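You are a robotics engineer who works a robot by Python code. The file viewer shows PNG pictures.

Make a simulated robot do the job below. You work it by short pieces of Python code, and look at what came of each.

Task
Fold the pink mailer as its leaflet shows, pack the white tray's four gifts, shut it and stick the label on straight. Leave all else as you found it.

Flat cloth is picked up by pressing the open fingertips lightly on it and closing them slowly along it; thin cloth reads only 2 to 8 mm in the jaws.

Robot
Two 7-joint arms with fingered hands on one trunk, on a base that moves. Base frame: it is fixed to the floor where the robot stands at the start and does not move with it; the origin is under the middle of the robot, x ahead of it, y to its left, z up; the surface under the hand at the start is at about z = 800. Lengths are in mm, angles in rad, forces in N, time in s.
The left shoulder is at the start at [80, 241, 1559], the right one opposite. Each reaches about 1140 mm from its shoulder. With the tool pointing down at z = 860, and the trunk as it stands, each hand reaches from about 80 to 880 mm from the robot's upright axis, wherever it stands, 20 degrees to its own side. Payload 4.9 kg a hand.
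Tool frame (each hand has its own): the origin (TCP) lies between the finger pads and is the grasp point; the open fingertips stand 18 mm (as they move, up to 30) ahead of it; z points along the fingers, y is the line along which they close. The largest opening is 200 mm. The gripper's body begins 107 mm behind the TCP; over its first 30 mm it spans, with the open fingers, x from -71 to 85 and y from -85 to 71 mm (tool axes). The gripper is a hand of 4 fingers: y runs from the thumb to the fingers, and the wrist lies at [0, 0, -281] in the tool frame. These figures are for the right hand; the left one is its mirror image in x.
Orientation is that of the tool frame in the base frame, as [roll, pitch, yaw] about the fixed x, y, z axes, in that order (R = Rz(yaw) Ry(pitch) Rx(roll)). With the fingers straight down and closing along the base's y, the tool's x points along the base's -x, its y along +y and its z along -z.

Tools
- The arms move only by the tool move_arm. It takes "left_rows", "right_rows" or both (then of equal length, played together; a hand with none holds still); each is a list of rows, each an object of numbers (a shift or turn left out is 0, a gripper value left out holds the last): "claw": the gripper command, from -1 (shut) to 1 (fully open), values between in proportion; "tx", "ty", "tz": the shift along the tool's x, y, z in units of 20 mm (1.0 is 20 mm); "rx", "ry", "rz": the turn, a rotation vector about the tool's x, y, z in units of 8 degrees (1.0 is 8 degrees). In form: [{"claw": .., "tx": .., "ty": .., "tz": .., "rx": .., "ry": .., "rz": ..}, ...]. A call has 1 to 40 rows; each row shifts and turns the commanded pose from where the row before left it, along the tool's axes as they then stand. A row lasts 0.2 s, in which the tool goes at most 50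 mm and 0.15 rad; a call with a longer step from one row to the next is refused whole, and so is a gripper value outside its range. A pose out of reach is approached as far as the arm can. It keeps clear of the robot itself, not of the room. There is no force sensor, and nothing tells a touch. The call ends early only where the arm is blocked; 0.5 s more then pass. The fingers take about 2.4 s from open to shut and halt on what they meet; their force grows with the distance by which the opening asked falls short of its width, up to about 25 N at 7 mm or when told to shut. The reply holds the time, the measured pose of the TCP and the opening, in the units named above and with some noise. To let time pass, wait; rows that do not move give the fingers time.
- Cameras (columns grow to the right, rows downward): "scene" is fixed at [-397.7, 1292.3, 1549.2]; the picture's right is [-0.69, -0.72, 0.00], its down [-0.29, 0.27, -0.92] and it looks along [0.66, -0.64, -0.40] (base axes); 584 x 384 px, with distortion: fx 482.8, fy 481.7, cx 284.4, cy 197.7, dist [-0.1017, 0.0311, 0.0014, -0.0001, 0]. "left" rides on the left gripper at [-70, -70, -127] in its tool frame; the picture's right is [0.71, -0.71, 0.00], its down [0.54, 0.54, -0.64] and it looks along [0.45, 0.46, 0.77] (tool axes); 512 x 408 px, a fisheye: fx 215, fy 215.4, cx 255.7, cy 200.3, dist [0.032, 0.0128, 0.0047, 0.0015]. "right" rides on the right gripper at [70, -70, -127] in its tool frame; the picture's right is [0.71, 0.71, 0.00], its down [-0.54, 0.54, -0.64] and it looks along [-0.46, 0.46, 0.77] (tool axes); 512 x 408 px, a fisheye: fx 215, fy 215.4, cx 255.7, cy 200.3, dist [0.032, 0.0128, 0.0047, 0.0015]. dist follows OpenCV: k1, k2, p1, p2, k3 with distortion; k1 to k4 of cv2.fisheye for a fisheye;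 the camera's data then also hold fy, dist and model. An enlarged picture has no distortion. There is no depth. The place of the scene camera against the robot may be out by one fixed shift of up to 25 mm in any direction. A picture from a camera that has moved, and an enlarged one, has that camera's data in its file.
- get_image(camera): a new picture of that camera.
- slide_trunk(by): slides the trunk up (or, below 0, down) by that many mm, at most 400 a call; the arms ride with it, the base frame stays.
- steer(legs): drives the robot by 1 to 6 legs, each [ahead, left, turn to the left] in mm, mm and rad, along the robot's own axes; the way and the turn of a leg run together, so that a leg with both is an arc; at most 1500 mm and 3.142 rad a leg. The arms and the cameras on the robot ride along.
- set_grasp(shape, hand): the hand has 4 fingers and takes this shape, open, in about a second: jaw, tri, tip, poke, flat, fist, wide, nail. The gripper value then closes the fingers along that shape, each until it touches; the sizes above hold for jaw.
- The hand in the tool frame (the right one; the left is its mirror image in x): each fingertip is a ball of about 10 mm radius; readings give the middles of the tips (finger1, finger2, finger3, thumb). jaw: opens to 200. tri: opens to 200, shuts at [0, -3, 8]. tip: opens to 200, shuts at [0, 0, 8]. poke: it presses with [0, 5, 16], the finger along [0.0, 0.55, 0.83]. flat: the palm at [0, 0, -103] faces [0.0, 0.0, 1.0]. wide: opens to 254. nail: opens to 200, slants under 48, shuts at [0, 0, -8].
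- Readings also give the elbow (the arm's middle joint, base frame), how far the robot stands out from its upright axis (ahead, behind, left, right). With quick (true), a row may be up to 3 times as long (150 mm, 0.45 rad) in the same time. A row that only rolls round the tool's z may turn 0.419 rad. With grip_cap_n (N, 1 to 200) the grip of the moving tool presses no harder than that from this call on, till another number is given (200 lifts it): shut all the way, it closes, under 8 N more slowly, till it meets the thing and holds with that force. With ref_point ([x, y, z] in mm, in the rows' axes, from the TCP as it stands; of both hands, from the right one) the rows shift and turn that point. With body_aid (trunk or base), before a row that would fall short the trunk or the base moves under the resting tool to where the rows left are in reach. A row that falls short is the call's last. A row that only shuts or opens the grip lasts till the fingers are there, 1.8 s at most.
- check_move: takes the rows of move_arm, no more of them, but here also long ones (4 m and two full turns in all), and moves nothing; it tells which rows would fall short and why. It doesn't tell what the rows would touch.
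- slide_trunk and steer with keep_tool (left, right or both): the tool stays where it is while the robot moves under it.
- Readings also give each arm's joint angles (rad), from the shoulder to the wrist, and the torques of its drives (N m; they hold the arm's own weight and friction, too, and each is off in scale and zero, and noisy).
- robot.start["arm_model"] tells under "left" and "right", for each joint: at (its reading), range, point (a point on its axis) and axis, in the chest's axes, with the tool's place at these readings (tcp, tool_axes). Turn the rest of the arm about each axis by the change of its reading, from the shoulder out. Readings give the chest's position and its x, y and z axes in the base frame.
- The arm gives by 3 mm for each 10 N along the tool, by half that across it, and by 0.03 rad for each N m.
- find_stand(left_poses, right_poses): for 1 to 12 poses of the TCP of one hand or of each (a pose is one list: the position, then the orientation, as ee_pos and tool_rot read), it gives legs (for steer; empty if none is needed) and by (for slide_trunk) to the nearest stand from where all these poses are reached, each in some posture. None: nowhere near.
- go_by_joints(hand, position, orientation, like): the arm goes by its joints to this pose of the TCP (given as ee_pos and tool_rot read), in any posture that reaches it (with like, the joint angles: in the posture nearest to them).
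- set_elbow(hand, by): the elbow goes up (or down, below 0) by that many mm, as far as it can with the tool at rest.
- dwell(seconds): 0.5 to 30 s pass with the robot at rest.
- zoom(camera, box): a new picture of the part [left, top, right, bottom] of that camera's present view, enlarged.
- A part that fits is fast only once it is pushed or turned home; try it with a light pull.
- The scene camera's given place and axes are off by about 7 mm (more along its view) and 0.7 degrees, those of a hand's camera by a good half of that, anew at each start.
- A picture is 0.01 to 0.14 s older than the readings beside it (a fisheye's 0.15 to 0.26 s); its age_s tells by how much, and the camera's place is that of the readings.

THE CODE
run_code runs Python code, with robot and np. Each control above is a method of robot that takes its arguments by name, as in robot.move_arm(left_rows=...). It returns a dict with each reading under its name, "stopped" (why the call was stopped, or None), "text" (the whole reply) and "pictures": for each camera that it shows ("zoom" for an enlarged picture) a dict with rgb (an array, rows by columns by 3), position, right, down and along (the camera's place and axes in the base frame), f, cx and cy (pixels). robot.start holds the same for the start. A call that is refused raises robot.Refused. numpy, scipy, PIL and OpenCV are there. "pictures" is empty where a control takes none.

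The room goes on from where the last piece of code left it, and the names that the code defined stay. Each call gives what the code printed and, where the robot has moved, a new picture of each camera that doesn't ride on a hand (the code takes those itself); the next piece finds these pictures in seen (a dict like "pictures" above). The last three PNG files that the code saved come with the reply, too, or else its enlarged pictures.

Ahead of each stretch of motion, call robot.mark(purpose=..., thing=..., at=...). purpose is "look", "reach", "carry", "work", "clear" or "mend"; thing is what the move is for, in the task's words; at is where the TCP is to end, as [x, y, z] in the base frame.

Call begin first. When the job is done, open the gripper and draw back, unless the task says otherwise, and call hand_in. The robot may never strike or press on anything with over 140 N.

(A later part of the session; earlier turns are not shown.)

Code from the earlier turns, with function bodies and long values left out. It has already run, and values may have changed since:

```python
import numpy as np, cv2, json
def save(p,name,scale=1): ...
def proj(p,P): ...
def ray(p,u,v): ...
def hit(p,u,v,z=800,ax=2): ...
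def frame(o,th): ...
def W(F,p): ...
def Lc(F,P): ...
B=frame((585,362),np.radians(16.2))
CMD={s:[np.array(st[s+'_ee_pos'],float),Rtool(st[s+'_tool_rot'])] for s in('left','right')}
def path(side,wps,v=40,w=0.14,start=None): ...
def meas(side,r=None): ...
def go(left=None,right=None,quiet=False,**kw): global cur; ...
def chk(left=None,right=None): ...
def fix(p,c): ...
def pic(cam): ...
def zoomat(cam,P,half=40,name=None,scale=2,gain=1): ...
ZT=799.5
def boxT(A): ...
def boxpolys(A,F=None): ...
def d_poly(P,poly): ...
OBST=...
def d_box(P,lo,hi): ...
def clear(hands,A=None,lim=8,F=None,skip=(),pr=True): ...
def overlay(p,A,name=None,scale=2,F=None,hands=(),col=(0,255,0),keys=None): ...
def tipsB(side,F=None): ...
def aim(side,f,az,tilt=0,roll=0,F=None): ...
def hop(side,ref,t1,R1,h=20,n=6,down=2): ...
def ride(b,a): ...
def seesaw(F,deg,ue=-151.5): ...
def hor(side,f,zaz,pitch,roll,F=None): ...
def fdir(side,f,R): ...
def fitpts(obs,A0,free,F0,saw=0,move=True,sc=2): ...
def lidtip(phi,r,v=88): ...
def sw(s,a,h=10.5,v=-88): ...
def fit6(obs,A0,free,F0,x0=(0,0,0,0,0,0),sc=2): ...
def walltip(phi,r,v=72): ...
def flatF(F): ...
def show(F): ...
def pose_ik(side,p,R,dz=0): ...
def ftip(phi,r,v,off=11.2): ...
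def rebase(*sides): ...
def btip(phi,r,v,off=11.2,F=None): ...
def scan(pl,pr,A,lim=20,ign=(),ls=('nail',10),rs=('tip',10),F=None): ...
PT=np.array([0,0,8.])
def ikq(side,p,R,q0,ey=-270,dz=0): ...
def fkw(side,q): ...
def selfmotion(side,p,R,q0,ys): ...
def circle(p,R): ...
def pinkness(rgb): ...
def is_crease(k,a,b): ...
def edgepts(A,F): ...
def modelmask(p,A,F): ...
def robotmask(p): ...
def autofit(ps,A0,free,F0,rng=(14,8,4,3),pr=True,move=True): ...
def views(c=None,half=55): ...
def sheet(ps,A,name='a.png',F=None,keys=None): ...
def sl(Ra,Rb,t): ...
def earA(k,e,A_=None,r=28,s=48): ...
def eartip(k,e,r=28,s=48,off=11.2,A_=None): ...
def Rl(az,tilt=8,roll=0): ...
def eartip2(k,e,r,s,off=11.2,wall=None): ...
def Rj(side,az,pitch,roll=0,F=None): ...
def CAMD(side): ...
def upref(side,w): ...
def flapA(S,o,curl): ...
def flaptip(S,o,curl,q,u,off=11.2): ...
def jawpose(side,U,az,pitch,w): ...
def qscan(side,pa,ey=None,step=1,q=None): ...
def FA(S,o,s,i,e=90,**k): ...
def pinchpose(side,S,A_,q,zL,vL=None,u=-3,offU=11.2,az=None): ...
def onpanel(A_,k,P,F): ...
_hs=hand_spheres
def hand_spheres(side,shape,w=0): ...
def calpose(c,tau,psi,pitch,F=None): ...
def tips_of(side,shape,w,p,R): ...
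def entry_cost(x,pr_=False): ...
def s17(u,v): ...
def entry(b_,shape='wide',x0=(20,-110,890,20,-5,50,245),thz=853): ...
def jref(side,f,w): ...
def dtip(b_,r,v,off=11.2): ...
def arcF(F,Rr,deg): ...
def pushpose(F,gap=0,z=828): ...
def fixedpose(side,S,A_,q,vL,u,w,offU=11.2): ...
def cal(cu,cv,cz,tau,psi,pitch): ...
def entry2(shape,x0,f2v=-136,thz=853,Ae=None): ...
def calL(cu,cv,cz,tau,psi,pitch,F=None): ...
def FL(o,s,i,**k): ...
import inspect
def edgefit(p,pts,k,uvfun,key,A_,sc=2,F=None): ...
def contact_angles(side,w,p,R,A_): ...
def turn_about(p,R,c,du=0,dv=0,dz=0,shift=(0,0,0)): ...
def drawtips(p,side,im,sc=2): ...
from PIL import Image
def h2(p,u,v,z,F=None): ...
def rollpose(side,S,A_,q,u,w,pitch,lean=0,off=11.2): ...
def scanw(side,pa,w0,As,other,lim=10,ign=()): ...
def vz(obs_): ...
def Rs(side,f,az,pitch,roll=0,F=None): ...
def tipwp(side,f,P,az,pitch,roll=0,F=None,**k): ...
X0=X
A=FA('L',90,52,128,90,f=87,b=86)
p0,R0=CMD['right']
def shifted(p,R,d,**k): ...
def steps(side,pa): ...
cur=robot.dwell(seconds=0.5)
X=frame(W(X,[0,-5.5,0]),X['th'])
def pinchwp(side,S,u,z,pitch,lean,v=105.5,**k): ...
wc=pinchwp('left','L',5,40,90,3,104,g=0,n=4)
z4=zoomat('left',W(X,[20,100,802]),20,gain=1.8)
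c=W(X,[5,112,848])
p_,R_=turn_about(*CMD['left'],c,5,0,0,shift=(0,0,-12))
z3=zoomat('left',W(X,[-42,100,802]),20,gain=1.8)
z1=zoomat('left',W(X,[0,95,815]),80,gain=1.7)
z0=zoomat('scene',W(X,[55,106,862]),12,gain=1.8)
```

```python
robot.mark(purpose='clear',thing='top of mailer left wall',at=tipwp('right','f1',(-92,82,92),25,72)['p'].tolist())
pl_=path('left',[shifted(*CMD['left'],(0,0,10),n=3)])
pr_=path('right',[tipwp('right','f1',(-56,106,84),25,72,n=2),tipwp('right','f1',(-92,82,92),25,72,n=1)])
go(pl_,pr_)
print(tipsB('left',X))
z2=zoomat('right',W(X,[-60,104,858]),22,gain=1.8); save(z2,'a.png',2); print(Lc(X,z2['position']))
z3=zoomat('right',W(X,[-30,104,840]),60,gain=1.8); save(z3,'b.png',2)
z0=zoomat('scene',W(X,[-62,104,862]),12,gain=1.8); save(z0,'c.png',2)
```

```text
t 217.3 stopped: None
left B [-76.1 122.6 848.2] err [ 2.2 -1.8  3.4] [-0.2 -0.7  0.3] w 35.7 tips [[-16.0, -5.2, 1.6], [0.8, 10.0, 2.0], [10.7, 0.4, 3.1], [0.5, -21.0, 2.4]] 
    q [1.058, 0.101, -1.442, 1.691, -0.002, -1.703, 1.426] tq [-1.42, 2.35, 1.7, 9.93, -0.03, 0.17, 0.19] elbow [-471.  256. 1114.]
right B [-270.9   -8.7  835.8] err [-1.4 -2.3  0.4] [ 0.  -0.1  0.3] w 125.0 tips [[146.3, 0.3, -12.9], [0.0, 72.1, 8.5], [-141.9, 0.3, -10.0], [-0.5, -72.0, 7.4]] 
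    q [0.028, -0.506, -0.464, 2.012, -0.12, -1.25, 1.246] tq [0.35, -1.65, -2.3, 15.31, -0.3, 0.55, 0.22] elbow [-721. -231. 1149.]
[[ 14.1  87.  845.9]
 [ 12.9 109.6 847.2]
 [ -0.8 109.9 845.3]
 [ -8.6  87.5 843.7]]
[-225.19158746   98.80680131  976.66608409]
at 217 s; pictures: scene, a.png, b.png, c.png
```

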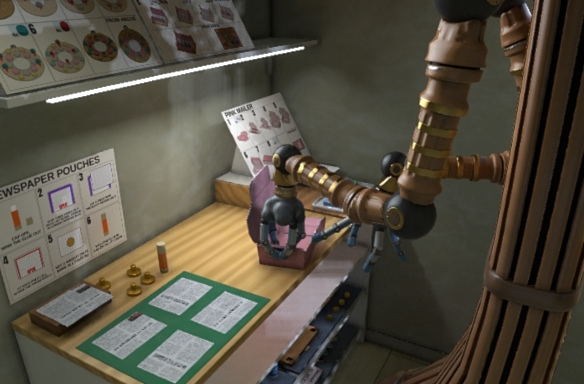

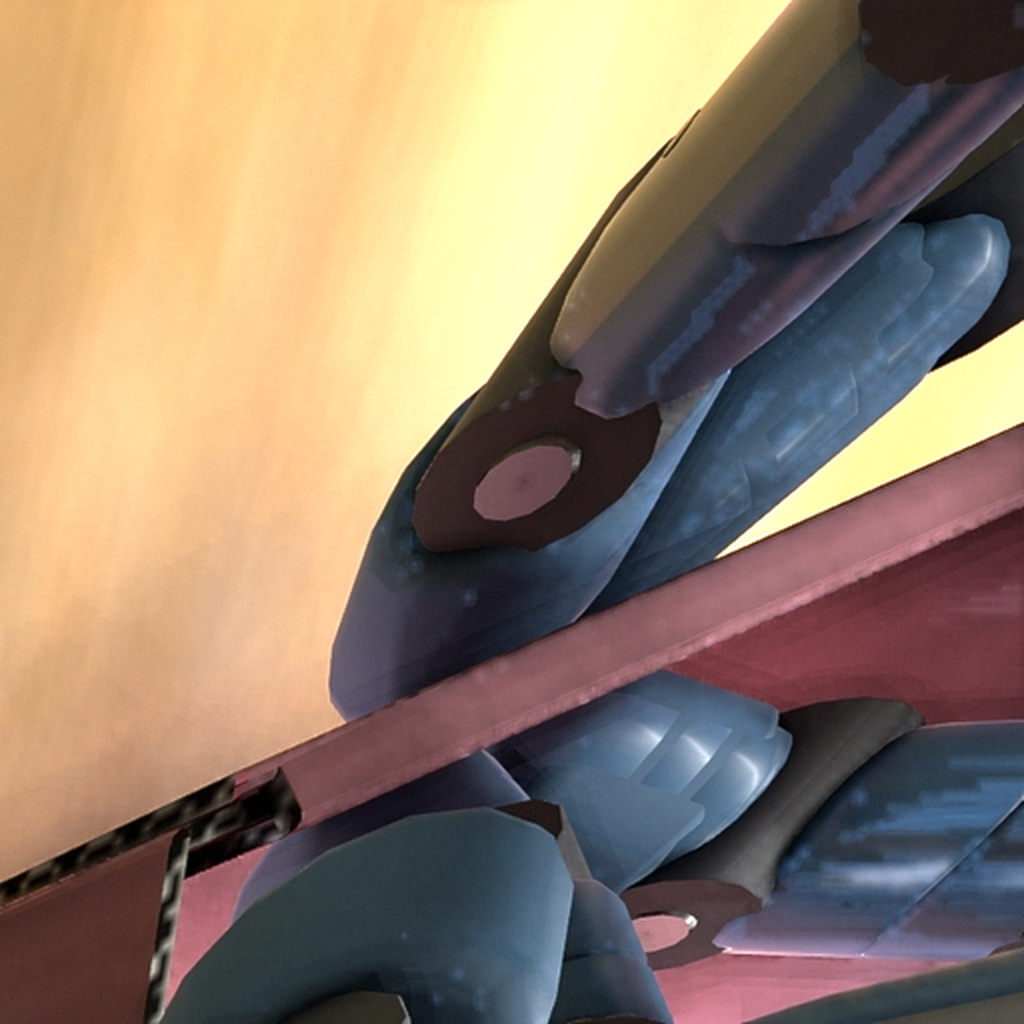

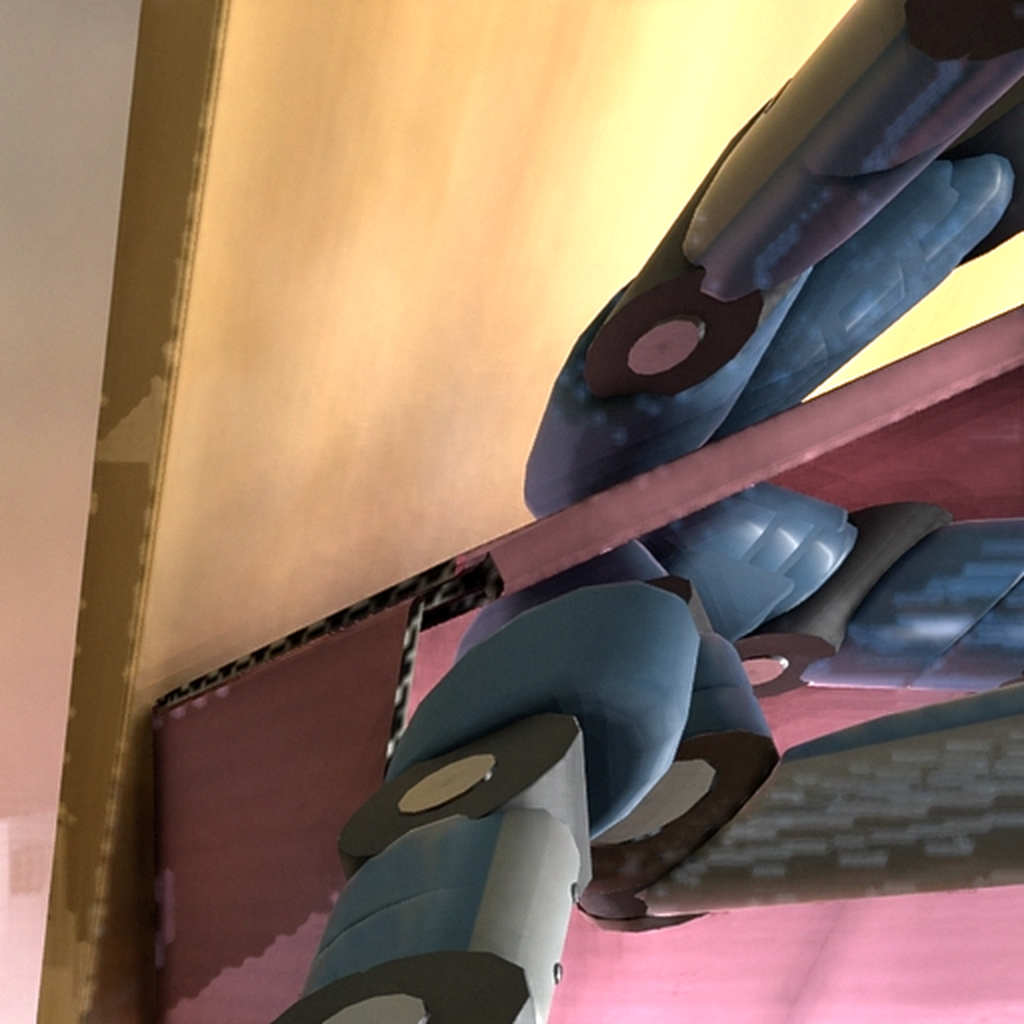

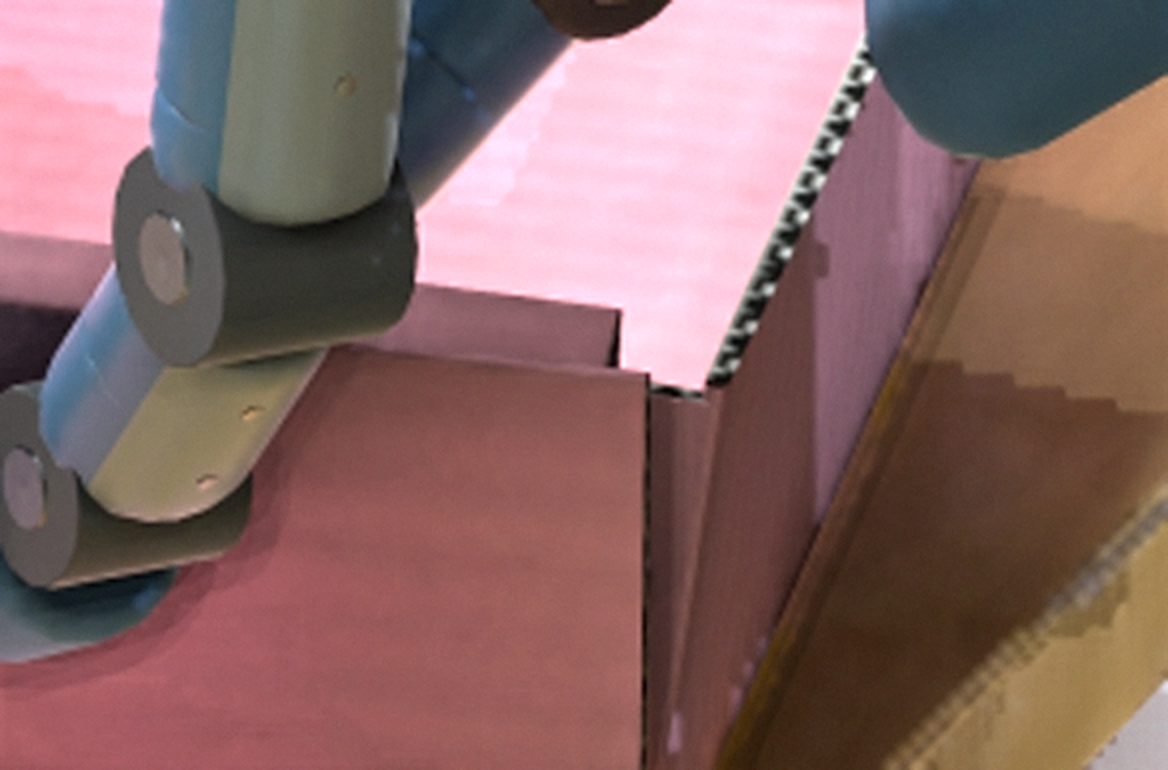

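```python
print(z2['f'],z2['rgb'].shape)
Pc=hit(z2,265/2,810/2,ZT+66); print(Lc(X,Pc))
base=pic('right'); u,v=proj(base,Pc); print(u,v)
z5=fix(robot.zoom(camera='right',box=[int(u-8),int(v-8),int(u+8),int(v+8)])['pictures']['zoom'],'right'); print(z5['f'],z5['rgb'].shape)
im=np.clip((z5['rgb']/255.)**0.55*255*1.25,0,255).astype(np.uint8)
Image.fromarray(im).resize((1024,1024),Image.LANCZOS).save('a.png')
```

```text
413.1 (512, 512, 3)
[-63.97161769  98.38952775 865.5       ]
426.5782903336043 37.79261646573542
1910.0 (512, 512, 3)
at 217 s; pictures: a.png
```

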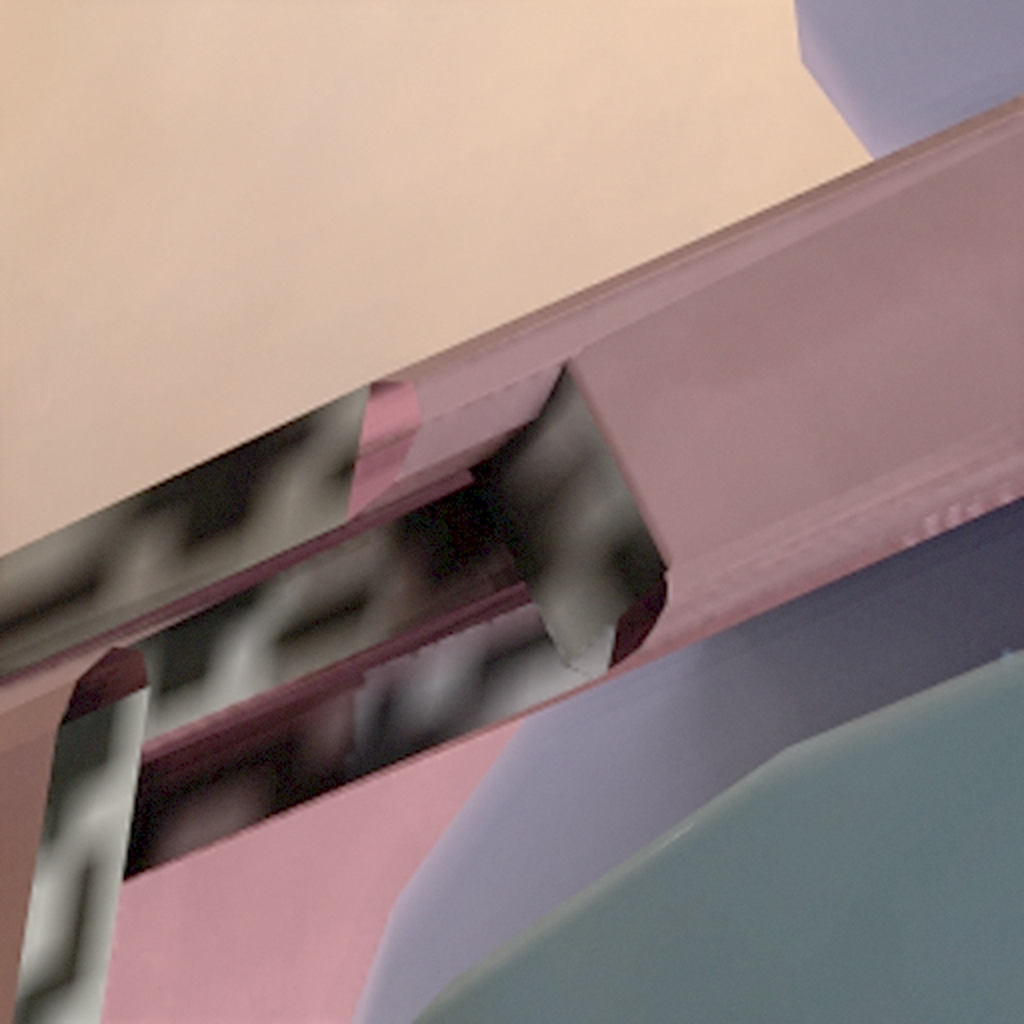

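```python
def onu(p,q,u0): 
    o=Lc(X,p['position']); d=X['R'].T@ray(p,(q[0]+.5)/2-.5,(q[1]+.5)/2-.5); t=(u0-o[0])/d[0]; return (o+t*d-[0,0,ZT]).round(1)
du=-0.0
for nm,q,u0 in [('outer top out',(370,382),-68),('outer top in',(350,520),-68),('outer crease top',(415,382),-68),('spine top outer',(568,362),-64),('spine top inner',(667,572),-64),('spine under outer',(480,465),-64),('spine under inner',(575,665),-64),('inner wall top in',(610,675),-63.5),('inner wall top out',(530,603),-63.5),('front wall corner',(150,690),-75.2),('ear root',(145,650),-75.2)]:
    print(nm,onu(z5,q,u0))
```

```text
outer top out [-68.  103.2  65.2]
outer top in [-68.  100.6  65.3]
outer crease top [-68.  102.8  66.2]
spine top outer [-64.  101.9  66.7]
spine top inner [-64.   96.7  69.7]
spine under outer [-64.  100.6  65.2]
spine under inner [-64.   95.6  68.1]
inner wall top in [-63.5  95.1  68.6]
inner wall top out [-63.5  97.3  66.5]
front wall corner [-75.2  99.   66.6]
ear root [-75.2  99.8  66.3]
at 217 s; pictures: none, as the robot has not moved
```

```python
z1=zoomat('left',W(X,[0,40,810]),128,gain=1.5); overlay(z1,A,'a.png',F=X)
z0=zoomat('scene',W(X,[0,40,840]),42,gain=1.4); overlay(z0,A,'c.png',F=X)
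z2=zoomat('right',W(X,[-30,20,820]),128,gain=1.3); overlay(z2,A,'b.png',F=X)
```

```text
at 217 s; pictures: a.png, c.png, b.png
```

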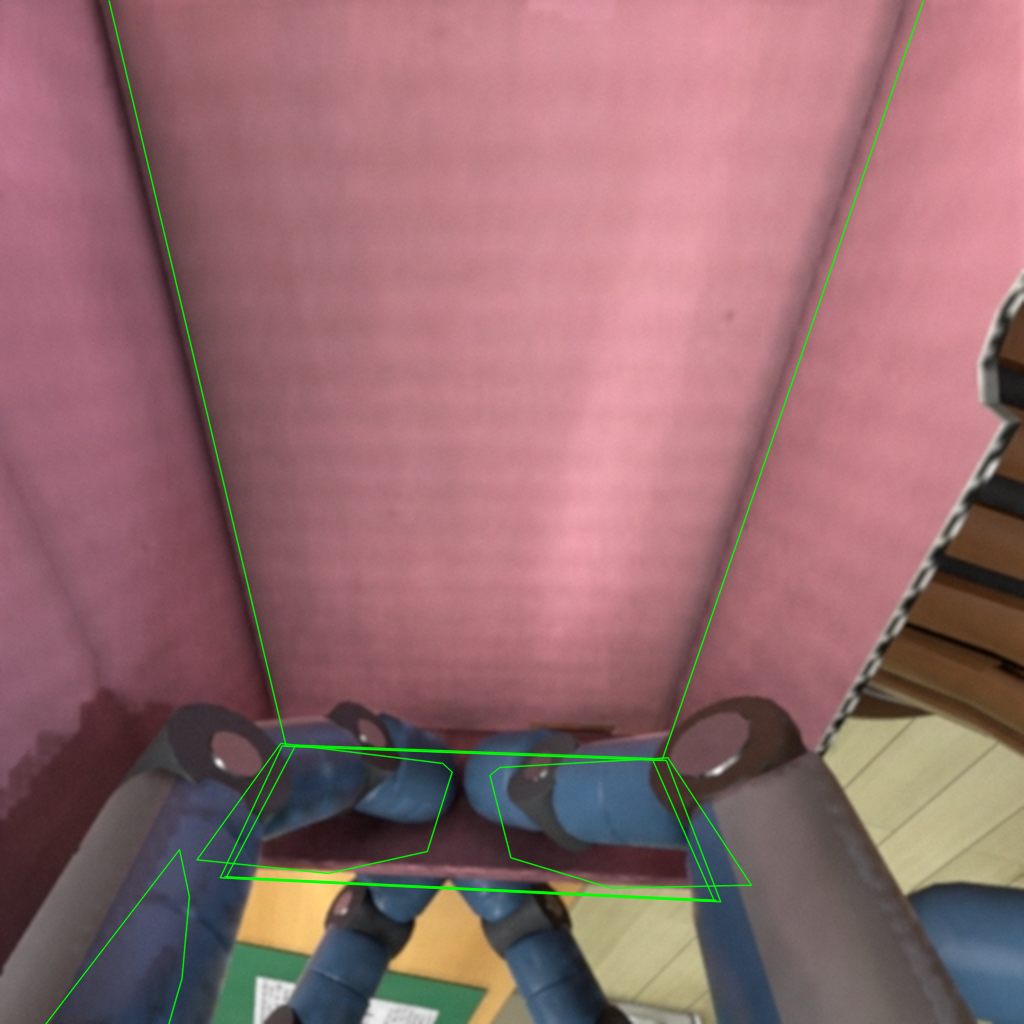

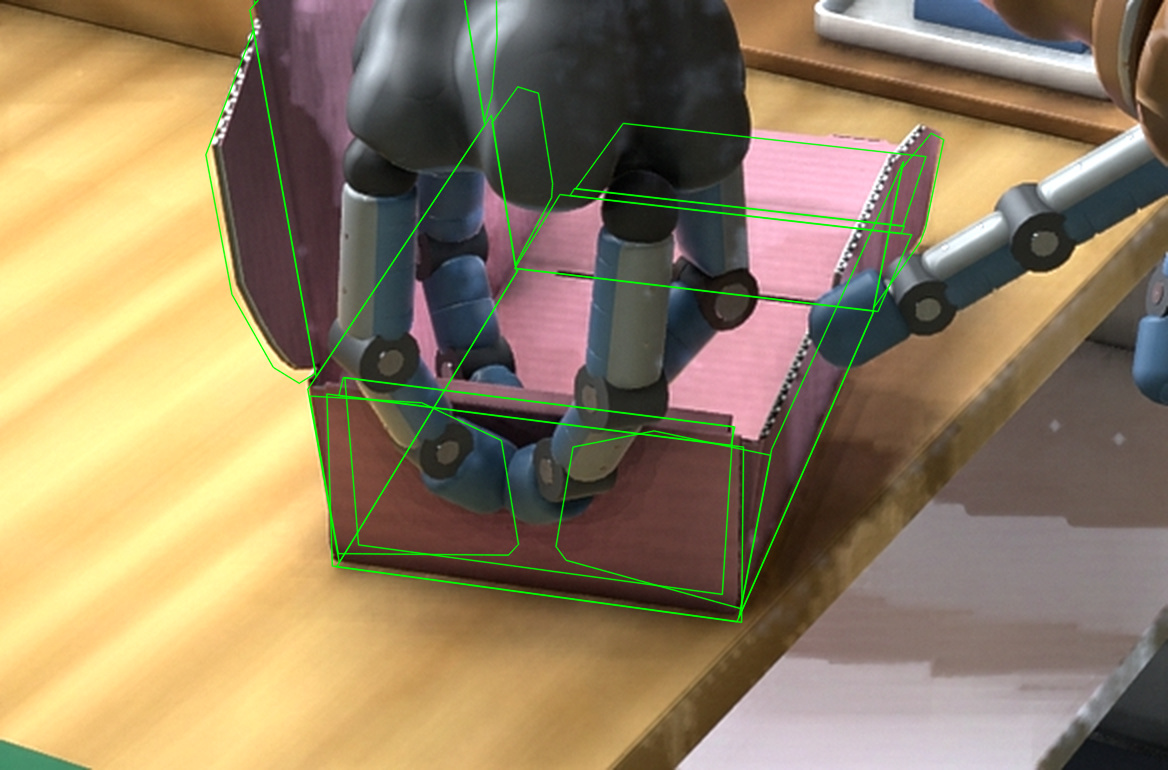

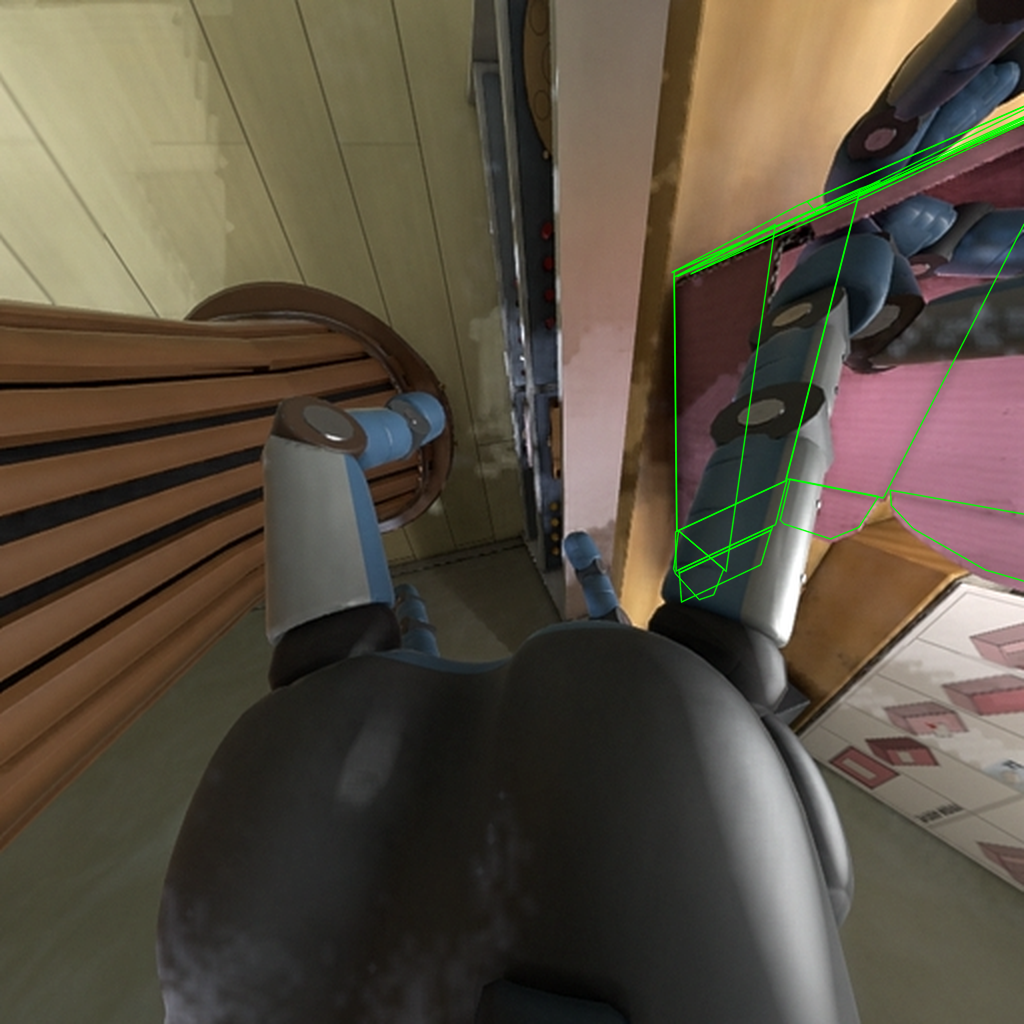

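```python
X=frame(W(X,[1.5,-3.8,0]),X['th']-np.radians(0.3))
A=FA('L',90,60,120,90,f=84,b=84)
src=inspect.getsource(_hs).replace('def hand_spheres','def _hs').replace('js=-13*max(0,(r-70)/40)','js=np.interp(r,[10,50,110],[33,33,0])')
exec(src,globals())
print(tipsB('left',X))
Lp=[('left','jaw',14,*meas('left'))]
for (z,v,pt) in [(50,105.5,80),(66,104,84),(79,92,88)]:
    d=pinchwp('left','L',5,z,pt,3,v); Lp.append(('left','jaw',20,d['p'],d['R']))
import itertools
def hs_world(h):
    S,N=hand_spheres(*h[:3]); return S[:,:3]@h[4].T+h[3],S[:,3],N
LW=[hs_world(h) for h in Lp]; BP=boxpolys(A,X)
def minclr(h,LWs,skiptip='f1'):
    P,r,N=hs_world(h); m=np.array([n not in(skiptip+'.tip',) for n in N]); md=np.array([not n.startswith((skiptip+'.tip',skiptip+'.dist')) for n in N]); best=(99,'')
    for k,poly in BP.items():
        mm=md if k in('iL','base','oL','eFL','eBL') else np.ones(len(N),bool)
        d=d_poly(P[mm],poly)-r[mm]; i=d.argmin()
        if d[i]<best[0]: best=(d[i],np.array(N)[mm][i]+'/'+k)
    lo,hi=OBST['table']; d=d_box(Lc(B,P[md]),lo,hi)-r[md]
    if d.min()<best[0]: best=(d.min(),np.array(N)[md][d.argmin()]+'/table')
    for j,(Q,s,M) in enumerate(LWs):
        D=np.linalg.norm(P[:,None]-Q[None],axis=2)-r[:,None]-s[None]; i,k=np.unravel_index(D.argmin(),D.shape)
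        if D[i,k]<best[0]: best=(D[i,k],N[i]+'/L%d '%j+M[k])
    return best
for LWs,nm in ((LW,'all'),(LW[1:],'left pitched out first')):
    res=[]
    for ut,az,pt,ro,w in itertools.product([-45,-30,-15,0,15],[35,45,55,65,75,85],[80,88,96,104],[-30,-15,0,15,30],[0,60]):
        d=tipwp('right','f1',(ut,89.5,16),az,pt,ro); c=minclr(('right','tip',w,d['p'],d['R']),LWs); res.append((round(c[0],1),c[1],ut,az,pt,ro,w))
    res.sort(reverse=True); print(nm); [print(r) for r in res[:8]]
```

```text
[[ 12.1  90.9 845.9]
 [ 10.8 113.4 847.2]
 [ -2.9 113.7 845.3]
 [-10.6  91.3 843.7]]
all
(np.float64(2.0), 'f1.prox/L0 th.prox', -15, 35, 88, 15, 0)
(np.float64(1.7), 'f1.prox/L0 th.prox', -30, 45, 96, 0, 0)
(np.float64(1.6), 'f1.prox/f', -30, 65, 96, -15, 60)
(np.float64(1.6), 'f1.prox/L0 th.prox', -30, 35, 96, 15, 60)
(np.float64(1.6), 'f1.prox/L0 th.prox', -30, 35, 96, 15, 0)
(np.float64(0.9), 'f1.dist/L0 th.dist', -15, 35, 96, -15, 60)
(np.float64(0.9), 'f1.dist/L0 th.dist', -15, 35, 96, -15, 0)
(np.float64(0.6), 'f1.prox/f', -15, 35, 88, 0, 0)
left pitched out first
(np.float64(5.1), 'f1.prox/L0 th.prox', -15, 35, 96, 0, 0)
(np.float64(4.3), 'f2.mid/table', -15, 35, 88, 15, 0)
(np.float64(3.6), 'cam/L2 th.prox', -30, 35, 96, 30, 0)
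(np.float64(3.5), 'f1.prox/f', -30, 35, 96, 15, 60)
(np.float64(3.5), 'f1.prox/f', -30, 35, 96, 15, 0)
(np.float64(2.3), 'f2.tip/f', -15, 55, 104, -30, 60)
(np.float64(2.3), 'f1.prox/f', -15, 35, 96, -15, 60)
(np.float64(2.3), 'f1.prox/f', -15, 35, 96, -15, 0)
at 217 s; pictures: none, as the robot has not moved
```

```python
X198=frame(W(X0,[-2.3,-0.5,0]),X0['th']+np.radians(0.75))
def reframe(p,R,Fa,Fb): return W(Fb,Lc(Fa,p)),Fb['R']@Fa['R'].T@R
pS_,RS_=reframe(p0,R0,X198,X); pS_=pS_+[0,0,4]
print(tips_of('right','jaw',178,pS_,RS_),contact_angles('right',178,pS_,RS_,A))
cS=pS_+RS_@PT; Lnow=('left','jaw',14,*meas('left'))
def rel(d,rot=(0,0,0),**k):
    p_,R_=turn_about(pS_,RS_,cS,*rot,shift=d); return dict(p=p_,R=R_,ref=PT,**k)
pc,Rc=CMD['right']
print('jaw here',[x for x in clear([Lnow,('right','jaw',200,pc,Rc)],A,lim=30,pr=False) if not x[1].startswith('l:')])
e0=dict(tipwp('right','f1',(-100,0,150),45,66),ref=PT)
e1=rel((-85,-85,80),(-3,3,-15)); e2=rel((-10,-62,56),(0,0,-3),g0=200,g=178); e3=rel((-14,-30,14),n=2); e4=rel((-4,-10,7),n=1); e5=rel((0,0,0),n=2)
pr_=path('right',[e0,e1,e2,e3,e4,e5],v=45); print(steps('right',pr_))
scanw('right',pr_,200,A,Lnow,lim=16)
chk(None,pr_)
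```

```text
{'f1': array([ 25.3, -23.6, 913.3]), 'f2': array([ 111.4, -128.1,  877.5]), 'f3': array([   7. , -190.2,  807.8]), 'th': array([-79.1, -85.7, 843.6])} {'f': (89.5, 'f', 'th.tip', [-79.0, -86.0, 844.0]), 'b': (90.5, 'dR', 'f2.prox', [71.0, -165.0, 943.0])}
jaw here []
[(43, np.float64(6.9)), (43, np.float64(6.9)), (43, np.float64(6.9)), (43, np.float64(5.2)), (43, np.float64(5.2)), (43, np.float64(5.2)), (43, np.float64(5.2)), (41, np.float64(6.4)), (41, np.float64(6.4)), (26, np.float64(1.5)), (26, np.float64(1.5)), (23, np.float64(0.0)), (6, np.float64(0.0)), (6, np.float64(0.0))]
0 200 []
1 200 []
2 200 []
3 200 []
4 200 []
5 200 []
6 200 []
7 189 []
8 178 []
9 178 [(13.8, 'r:th.tip', 'eFR'), (37.7, 'f1.dist', 'cam')]
10 178 [(8.1, 'r:th.tip', 'eFR'), (10.0, 'r:f3.tip', 'iR'), (11.5, 'r:th.tip', 'f'), (11.9, 'r:f2.mid', 'dR'), (12.3, 'r:f3.tip', 'table'), (29.0, 'f1.mid', 'cam')]
11 178 [(0.1, 'r:th.tip', 'f'), (2.5, 'r:f2.mid', 'dR'), (3.0, 'r:f3.tip', 'iR'), (3.3, 'r:th.dist', 'eFR'), (5.3, 'r:f3.tip', 'table'), (14.9, 'r:f3.tip', 'sR')]
12 178 [(-1.5, 'r:th.tip', 'f'), (-0.5, 'r:f3.tip', 'iR'), (0.2, 'r:f2.mid', 'dR'), (1.8, 'r:f3.tip', 'table'), (4.0, 'r:th.dist', 'eFR'), (8.8, 'r:f3.tip', 'sR')]
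13 178 [(-4.0, 'r:f3.tip', 'iR'), (-3.1, 'r:th.tip', 'f'), (-2.1, 'r:f2.prox', 'dR'), (-1.7, 'r:f3.tip', 'table'), (2.7, 'r:f3.tip', 'sR'), (5.1, 'r:th.mid', 'eFR')]
every row is in reach
right fingertips at the last pose, as now bent (base frame): [[546.0, 382.0, 956.0], [664.0, 304.0, 873.0], [647.0, 162.0, 799.0], [529.0, 259.0, 848.0]]
at 217 s; pictures: scene
```

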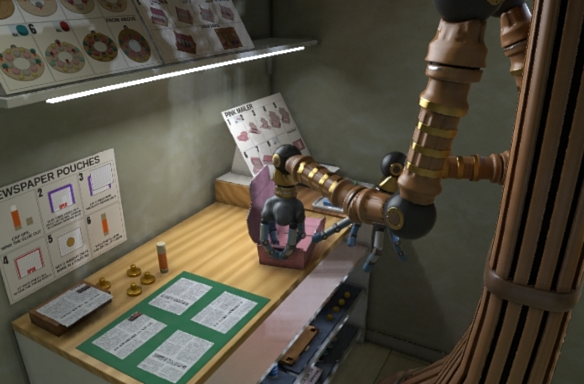

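```python
robot.mark(purpose='mend',thing='mailer front and back walls',at=pS_.tolist())
cur=robot.set_grasp(shape='jaw',hand='right')
e1.update(g0=200,g=177); e2.pop('g0'); e2.pop('g')
pr_=path('right',[e0,e1,e2,e3,e4,e5],v=45)
go(None,pr_)
print(tipsB('right',X)); print(tipsB('left',X))
z0=zoomat('scene',W(X,[0,100,850]),24,gain=1.5); overlay(z0,A,'c.png',F=X)
z3=zoomat('left',W(X,[-38,100,802]),20,gain=1.8); save(z3,'a.png',2)
```

```text
t 221.5 stopped: None
left B [-75.5 122.6 849.5] err [ 2.9 -1.7  4.7] [-0.2 -0.8  0.1] w 35.3 tips [[-16.0, -5.0, 1.2], [1.0, 11.9, 1.5], [10.7, 0.4, 3.1], [-0.2, -20.7, 2.4]] 
    q [1.063, 0.098, -1.443, 1.693, -0.007, -1.7, 1.421] tq [-2.0, 1.2, 2.0, 9.0, 0.43, -0.7, 0.28] elbow [-474.  254. 1114.]
right B [-11.2 -89.6 871.1] err [ 2.1 -4.8  3.9] [-2.4 -0.1  0. ] w 176.6 tips [[98.2, -0.5, 8.6], [0.2, 98.3, 8.1], [-100.5, -1.7, 6.6], [0.2, -100.7, 8.3]] 
    q [-0.103, 0.063, 0.065, 1.597, 0.527, -1.496, -0.044] tq [-2.87, 12.84, -2.11, 9.87, 1.25, 0.69, 0.18] elbow [-463. -247. 1113.]
[[  26.1  -27.3  912.5]
 [ 111.7 -132.4  881.2]
 [   5.3 -199.3  815.3]
 [ -79.9  -91.2  846.8]]
[[ 12.8  90.8 847.6]
 [ 12.6 114.7 849.2]
 [ -2.3 113.5 846.6]
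 [ -9.3  90.9 845. ]]
at 221 s; pictures: scene, c.png, a.png
```

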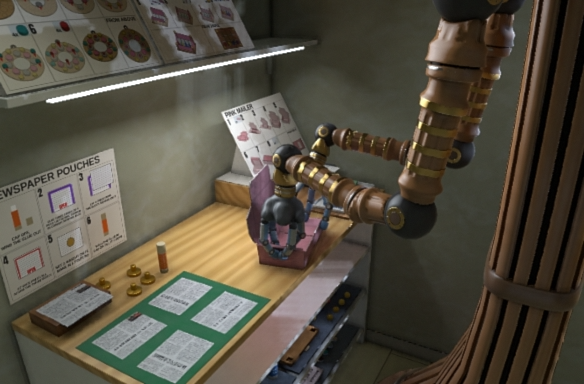

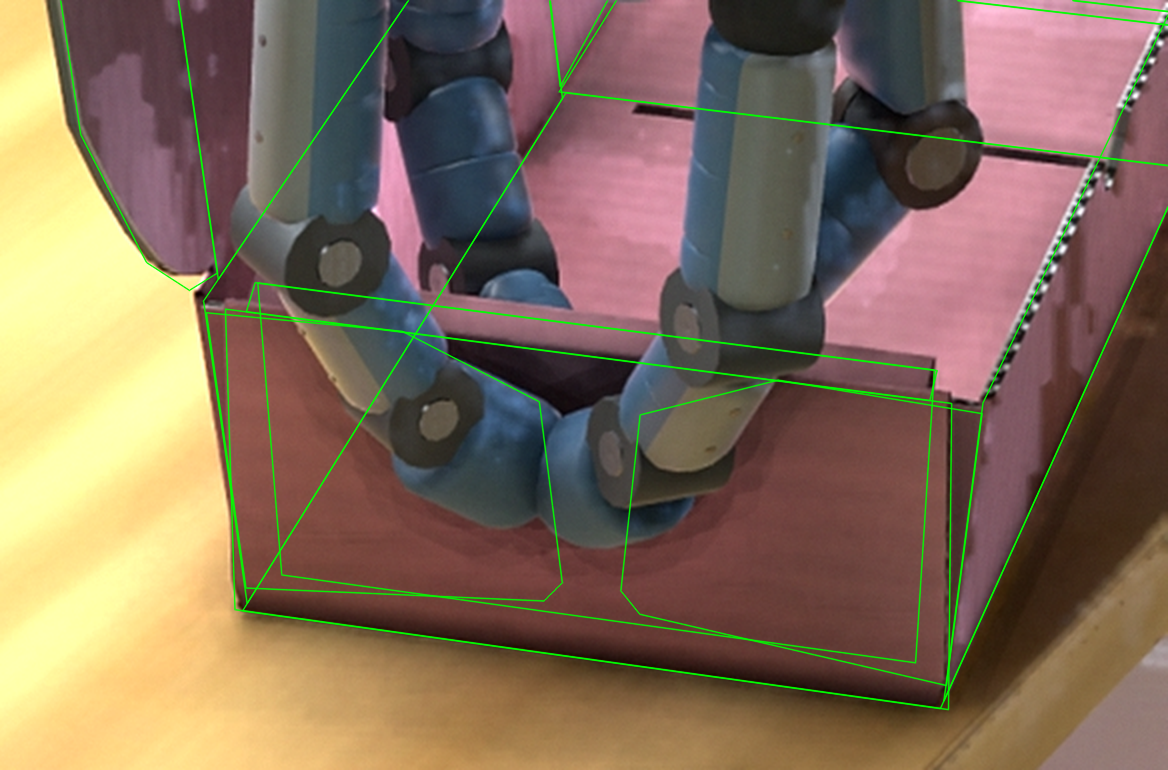

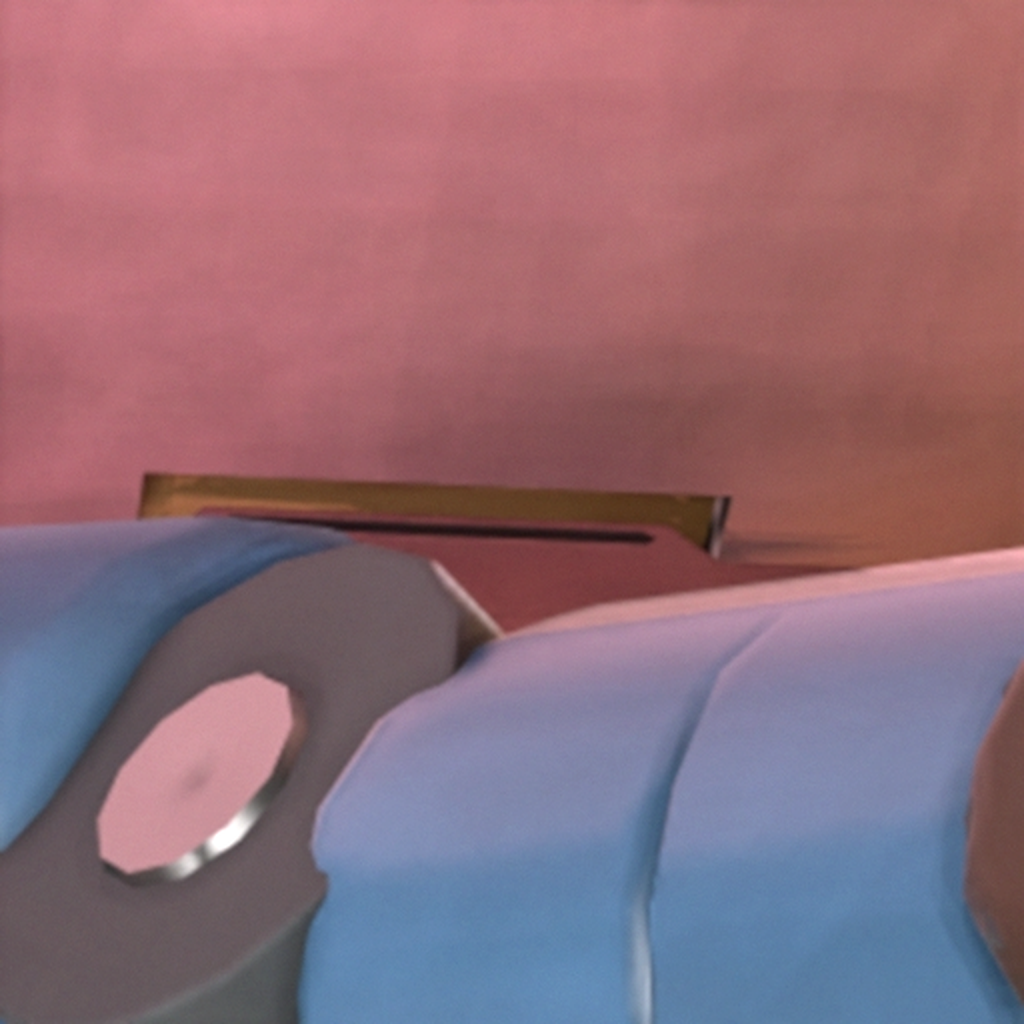

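```python
pin=W(X,tipsB('right',X)[2])
p_,R_=turn_about(*CMD['right'],pin,-1.0,0,-0.5,shift=(0,-1,3.5))
robot.mark(purpose='work',thing='mailer left tabs into slots',at=CMD['left'][0].tolist())
go(path('left',[dict(n=2)]),path('right',[dict(p=p_,R=R_,n=2)]),grip_cap_n=14)
print(tipsB('right',X)); print(tipsB('left',X)); print([l for l in cur['text'].split('\n') if not l.startswith(('left_','right_','trunk','robot x','stands','chest'))])
z0=zoomat('scene',W(X,[0,100,850]),24,gain=1.5); overlay(z0,A,'c.png',F=X)
z3=zoomat('left',W(X,[-38,100,802]),20,gain=1.8); save(z3,'a.png',2)
```

```text
t 222.4 stopped: None
left B [-75.8 123.  849.8] err [ 2.6 -1.3  5. ] [-0.1 -0.7  0.3] w 35.0 tips [[-17.3, -4.0, 2.0], [0.9, 10.9, 2.8], [10.7, 0.4, 3.1], [0.1, -21.0, 3.2]] 
    q [1.063, 0.099, -1.443, 1.695, -0.007, -1.703, 1.421] tq [-1.89, 1.21, 1.76, 8.95, 0.34, -0.08, 0.29] elbow [-474.  254. 1114.]
right B [-12.3 -87.8 870.9] err [ 0.3 -2.9  1.7] [-1.3 -0.   0.3] w 178.3 tips [[98.2, -0.5, 8.6], [0.1, 99.3, 8.2], [-96.9, 1.9, 9.1], [0.0, -99.2, 8.5]] 
    q [-0.105, 0.061, 0.065, 1.597, 0.529, -1.491, -0.038] tq [-1.89, 14.7, -1.15, 12.33, 1.45, 0.58, 0.19] elbow [-467. -248. 1112.]
[[  25.7  -25.3  912.5]
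 [ 112.1 -131.   881.3]
 [   9.1 -193.6  815.2]
 [ -78.8  -89.2  846.4]]
[[ 14.4  91.2 847.2]
 [ 11.8 114.5 848.2]
 [ -2.5 114.  846.9]
 [ -9.9  91.4 844.4]]
['time: 222.4', "left joints allow a turn about the tool's z of: [5.76, -1.571]", "right joints allow a turn about the tool's z of: [2.967, -2.967]"]
at 222 s; pictures: scene, c.png, a.png
```

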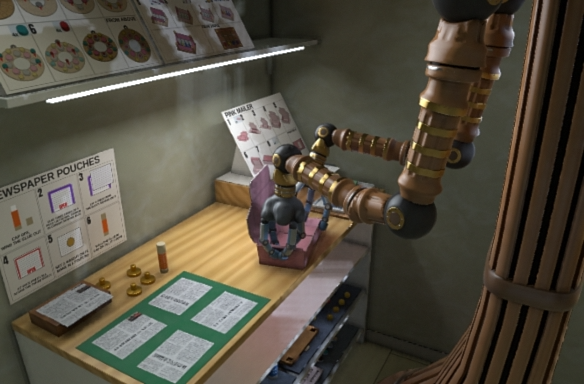

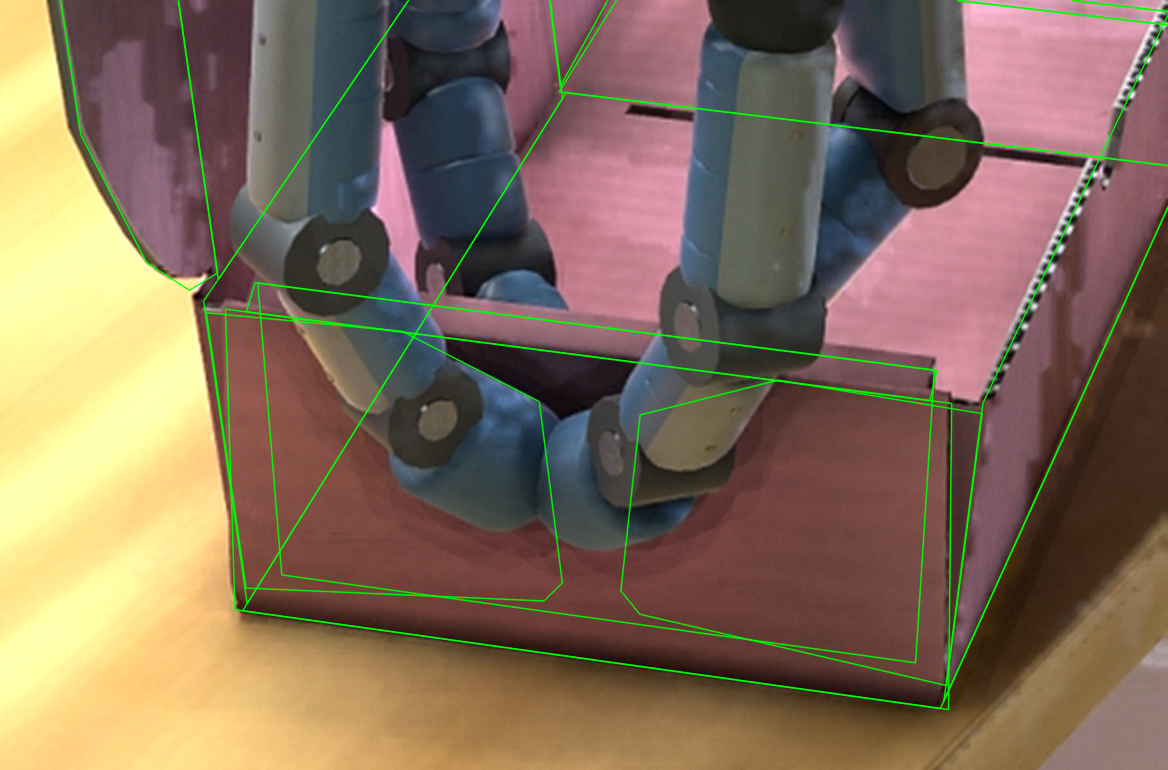

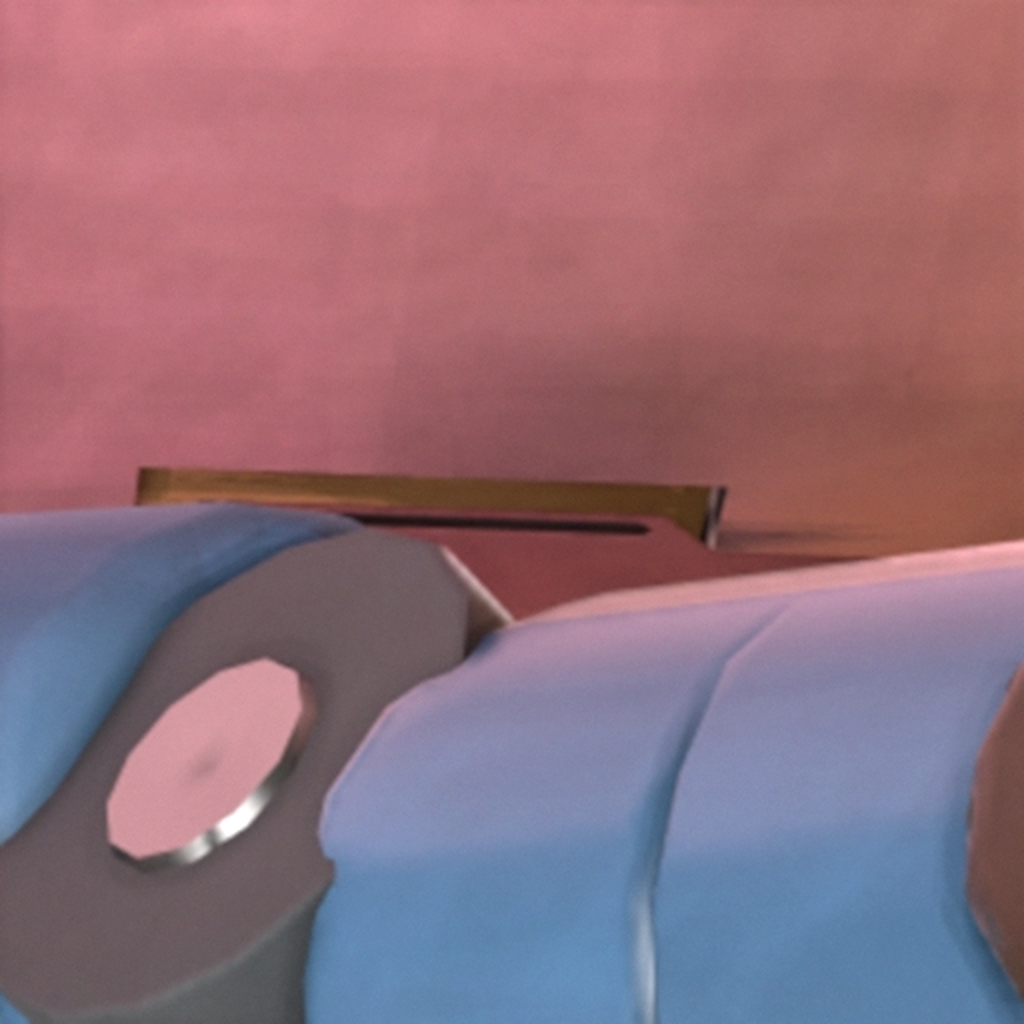

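```python
def lookL():
    global z0,z3
    print(tipsB('right',X)); print(tipsB('left',X)); print([l for l in cur['text'].split('\n') if not l.startswith(('left','right','trunk','robot x','stands','chest'))])
    z0=zoomat('scene',W(X,[0,100,850]),24,gain=1.5); overlay(z0,A,'c.png',F=X)
    z3=zoomat('left',W(X,[-38,100,802]),20,gain=1.8); save(z3,'a.png',2)
go(path('left',[dict(n=3)]),None,grip_cap_n=8)
lookL()
```

```text
t 223.5 stopped: None
left B [-75.5 123.  848.4] err [ 2.9 -1.3  3.6] [ 0.1 -0.6 -0.1] w 35.8 tips [[-20.2, -2.7, 2.7], [1.7, 11.9, 3.7], [11.5, 0.3, 4.0], [0.4, -24.3, 3.7]] 
    q [1.063, 0.098, -1.445, 1.693, -0.009, -1.703, 1.419] tq [-1.12, 1.7, 1.82, 10.06, 0.15, 0.52, 0.43] elbow [-474.  254. 1114.]
right B [-12.3 -87.2 871. ] err [ 0.3 -2.4  1.8] [-1.3 -0.2  0.5] w 176.7 tips [[98.2, -0.5, 8.6], [0.1, 99.3, 8.2], [-97.7, 1.0, 8.2], [0.0, -99.2, 8.5]] 
    q [-0.105, 0.059, 0.065, 1.597, 0.531, -1.487, -0.045] tq [-1.16, 14.78, -0.63, 12.56, 1.05, 0.37, 0.33] elbow [-467. -248. 1112.]
[[  25.4  -24.7  912.6]
 [ 112.2 -130.1  881.7]
 [   8.5 -194.1  815.5]
 [ -78.7  -89.   846.2]]
[[ 17.6  90.  845.1]
 [ 12.4 115.8 846. ]
 [ -2.7 114.6 844.6]
 [-12.1  89.4 842.2]]
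['time: 223.5']
at 223 s; pictures: scene, c.png, a.png
```

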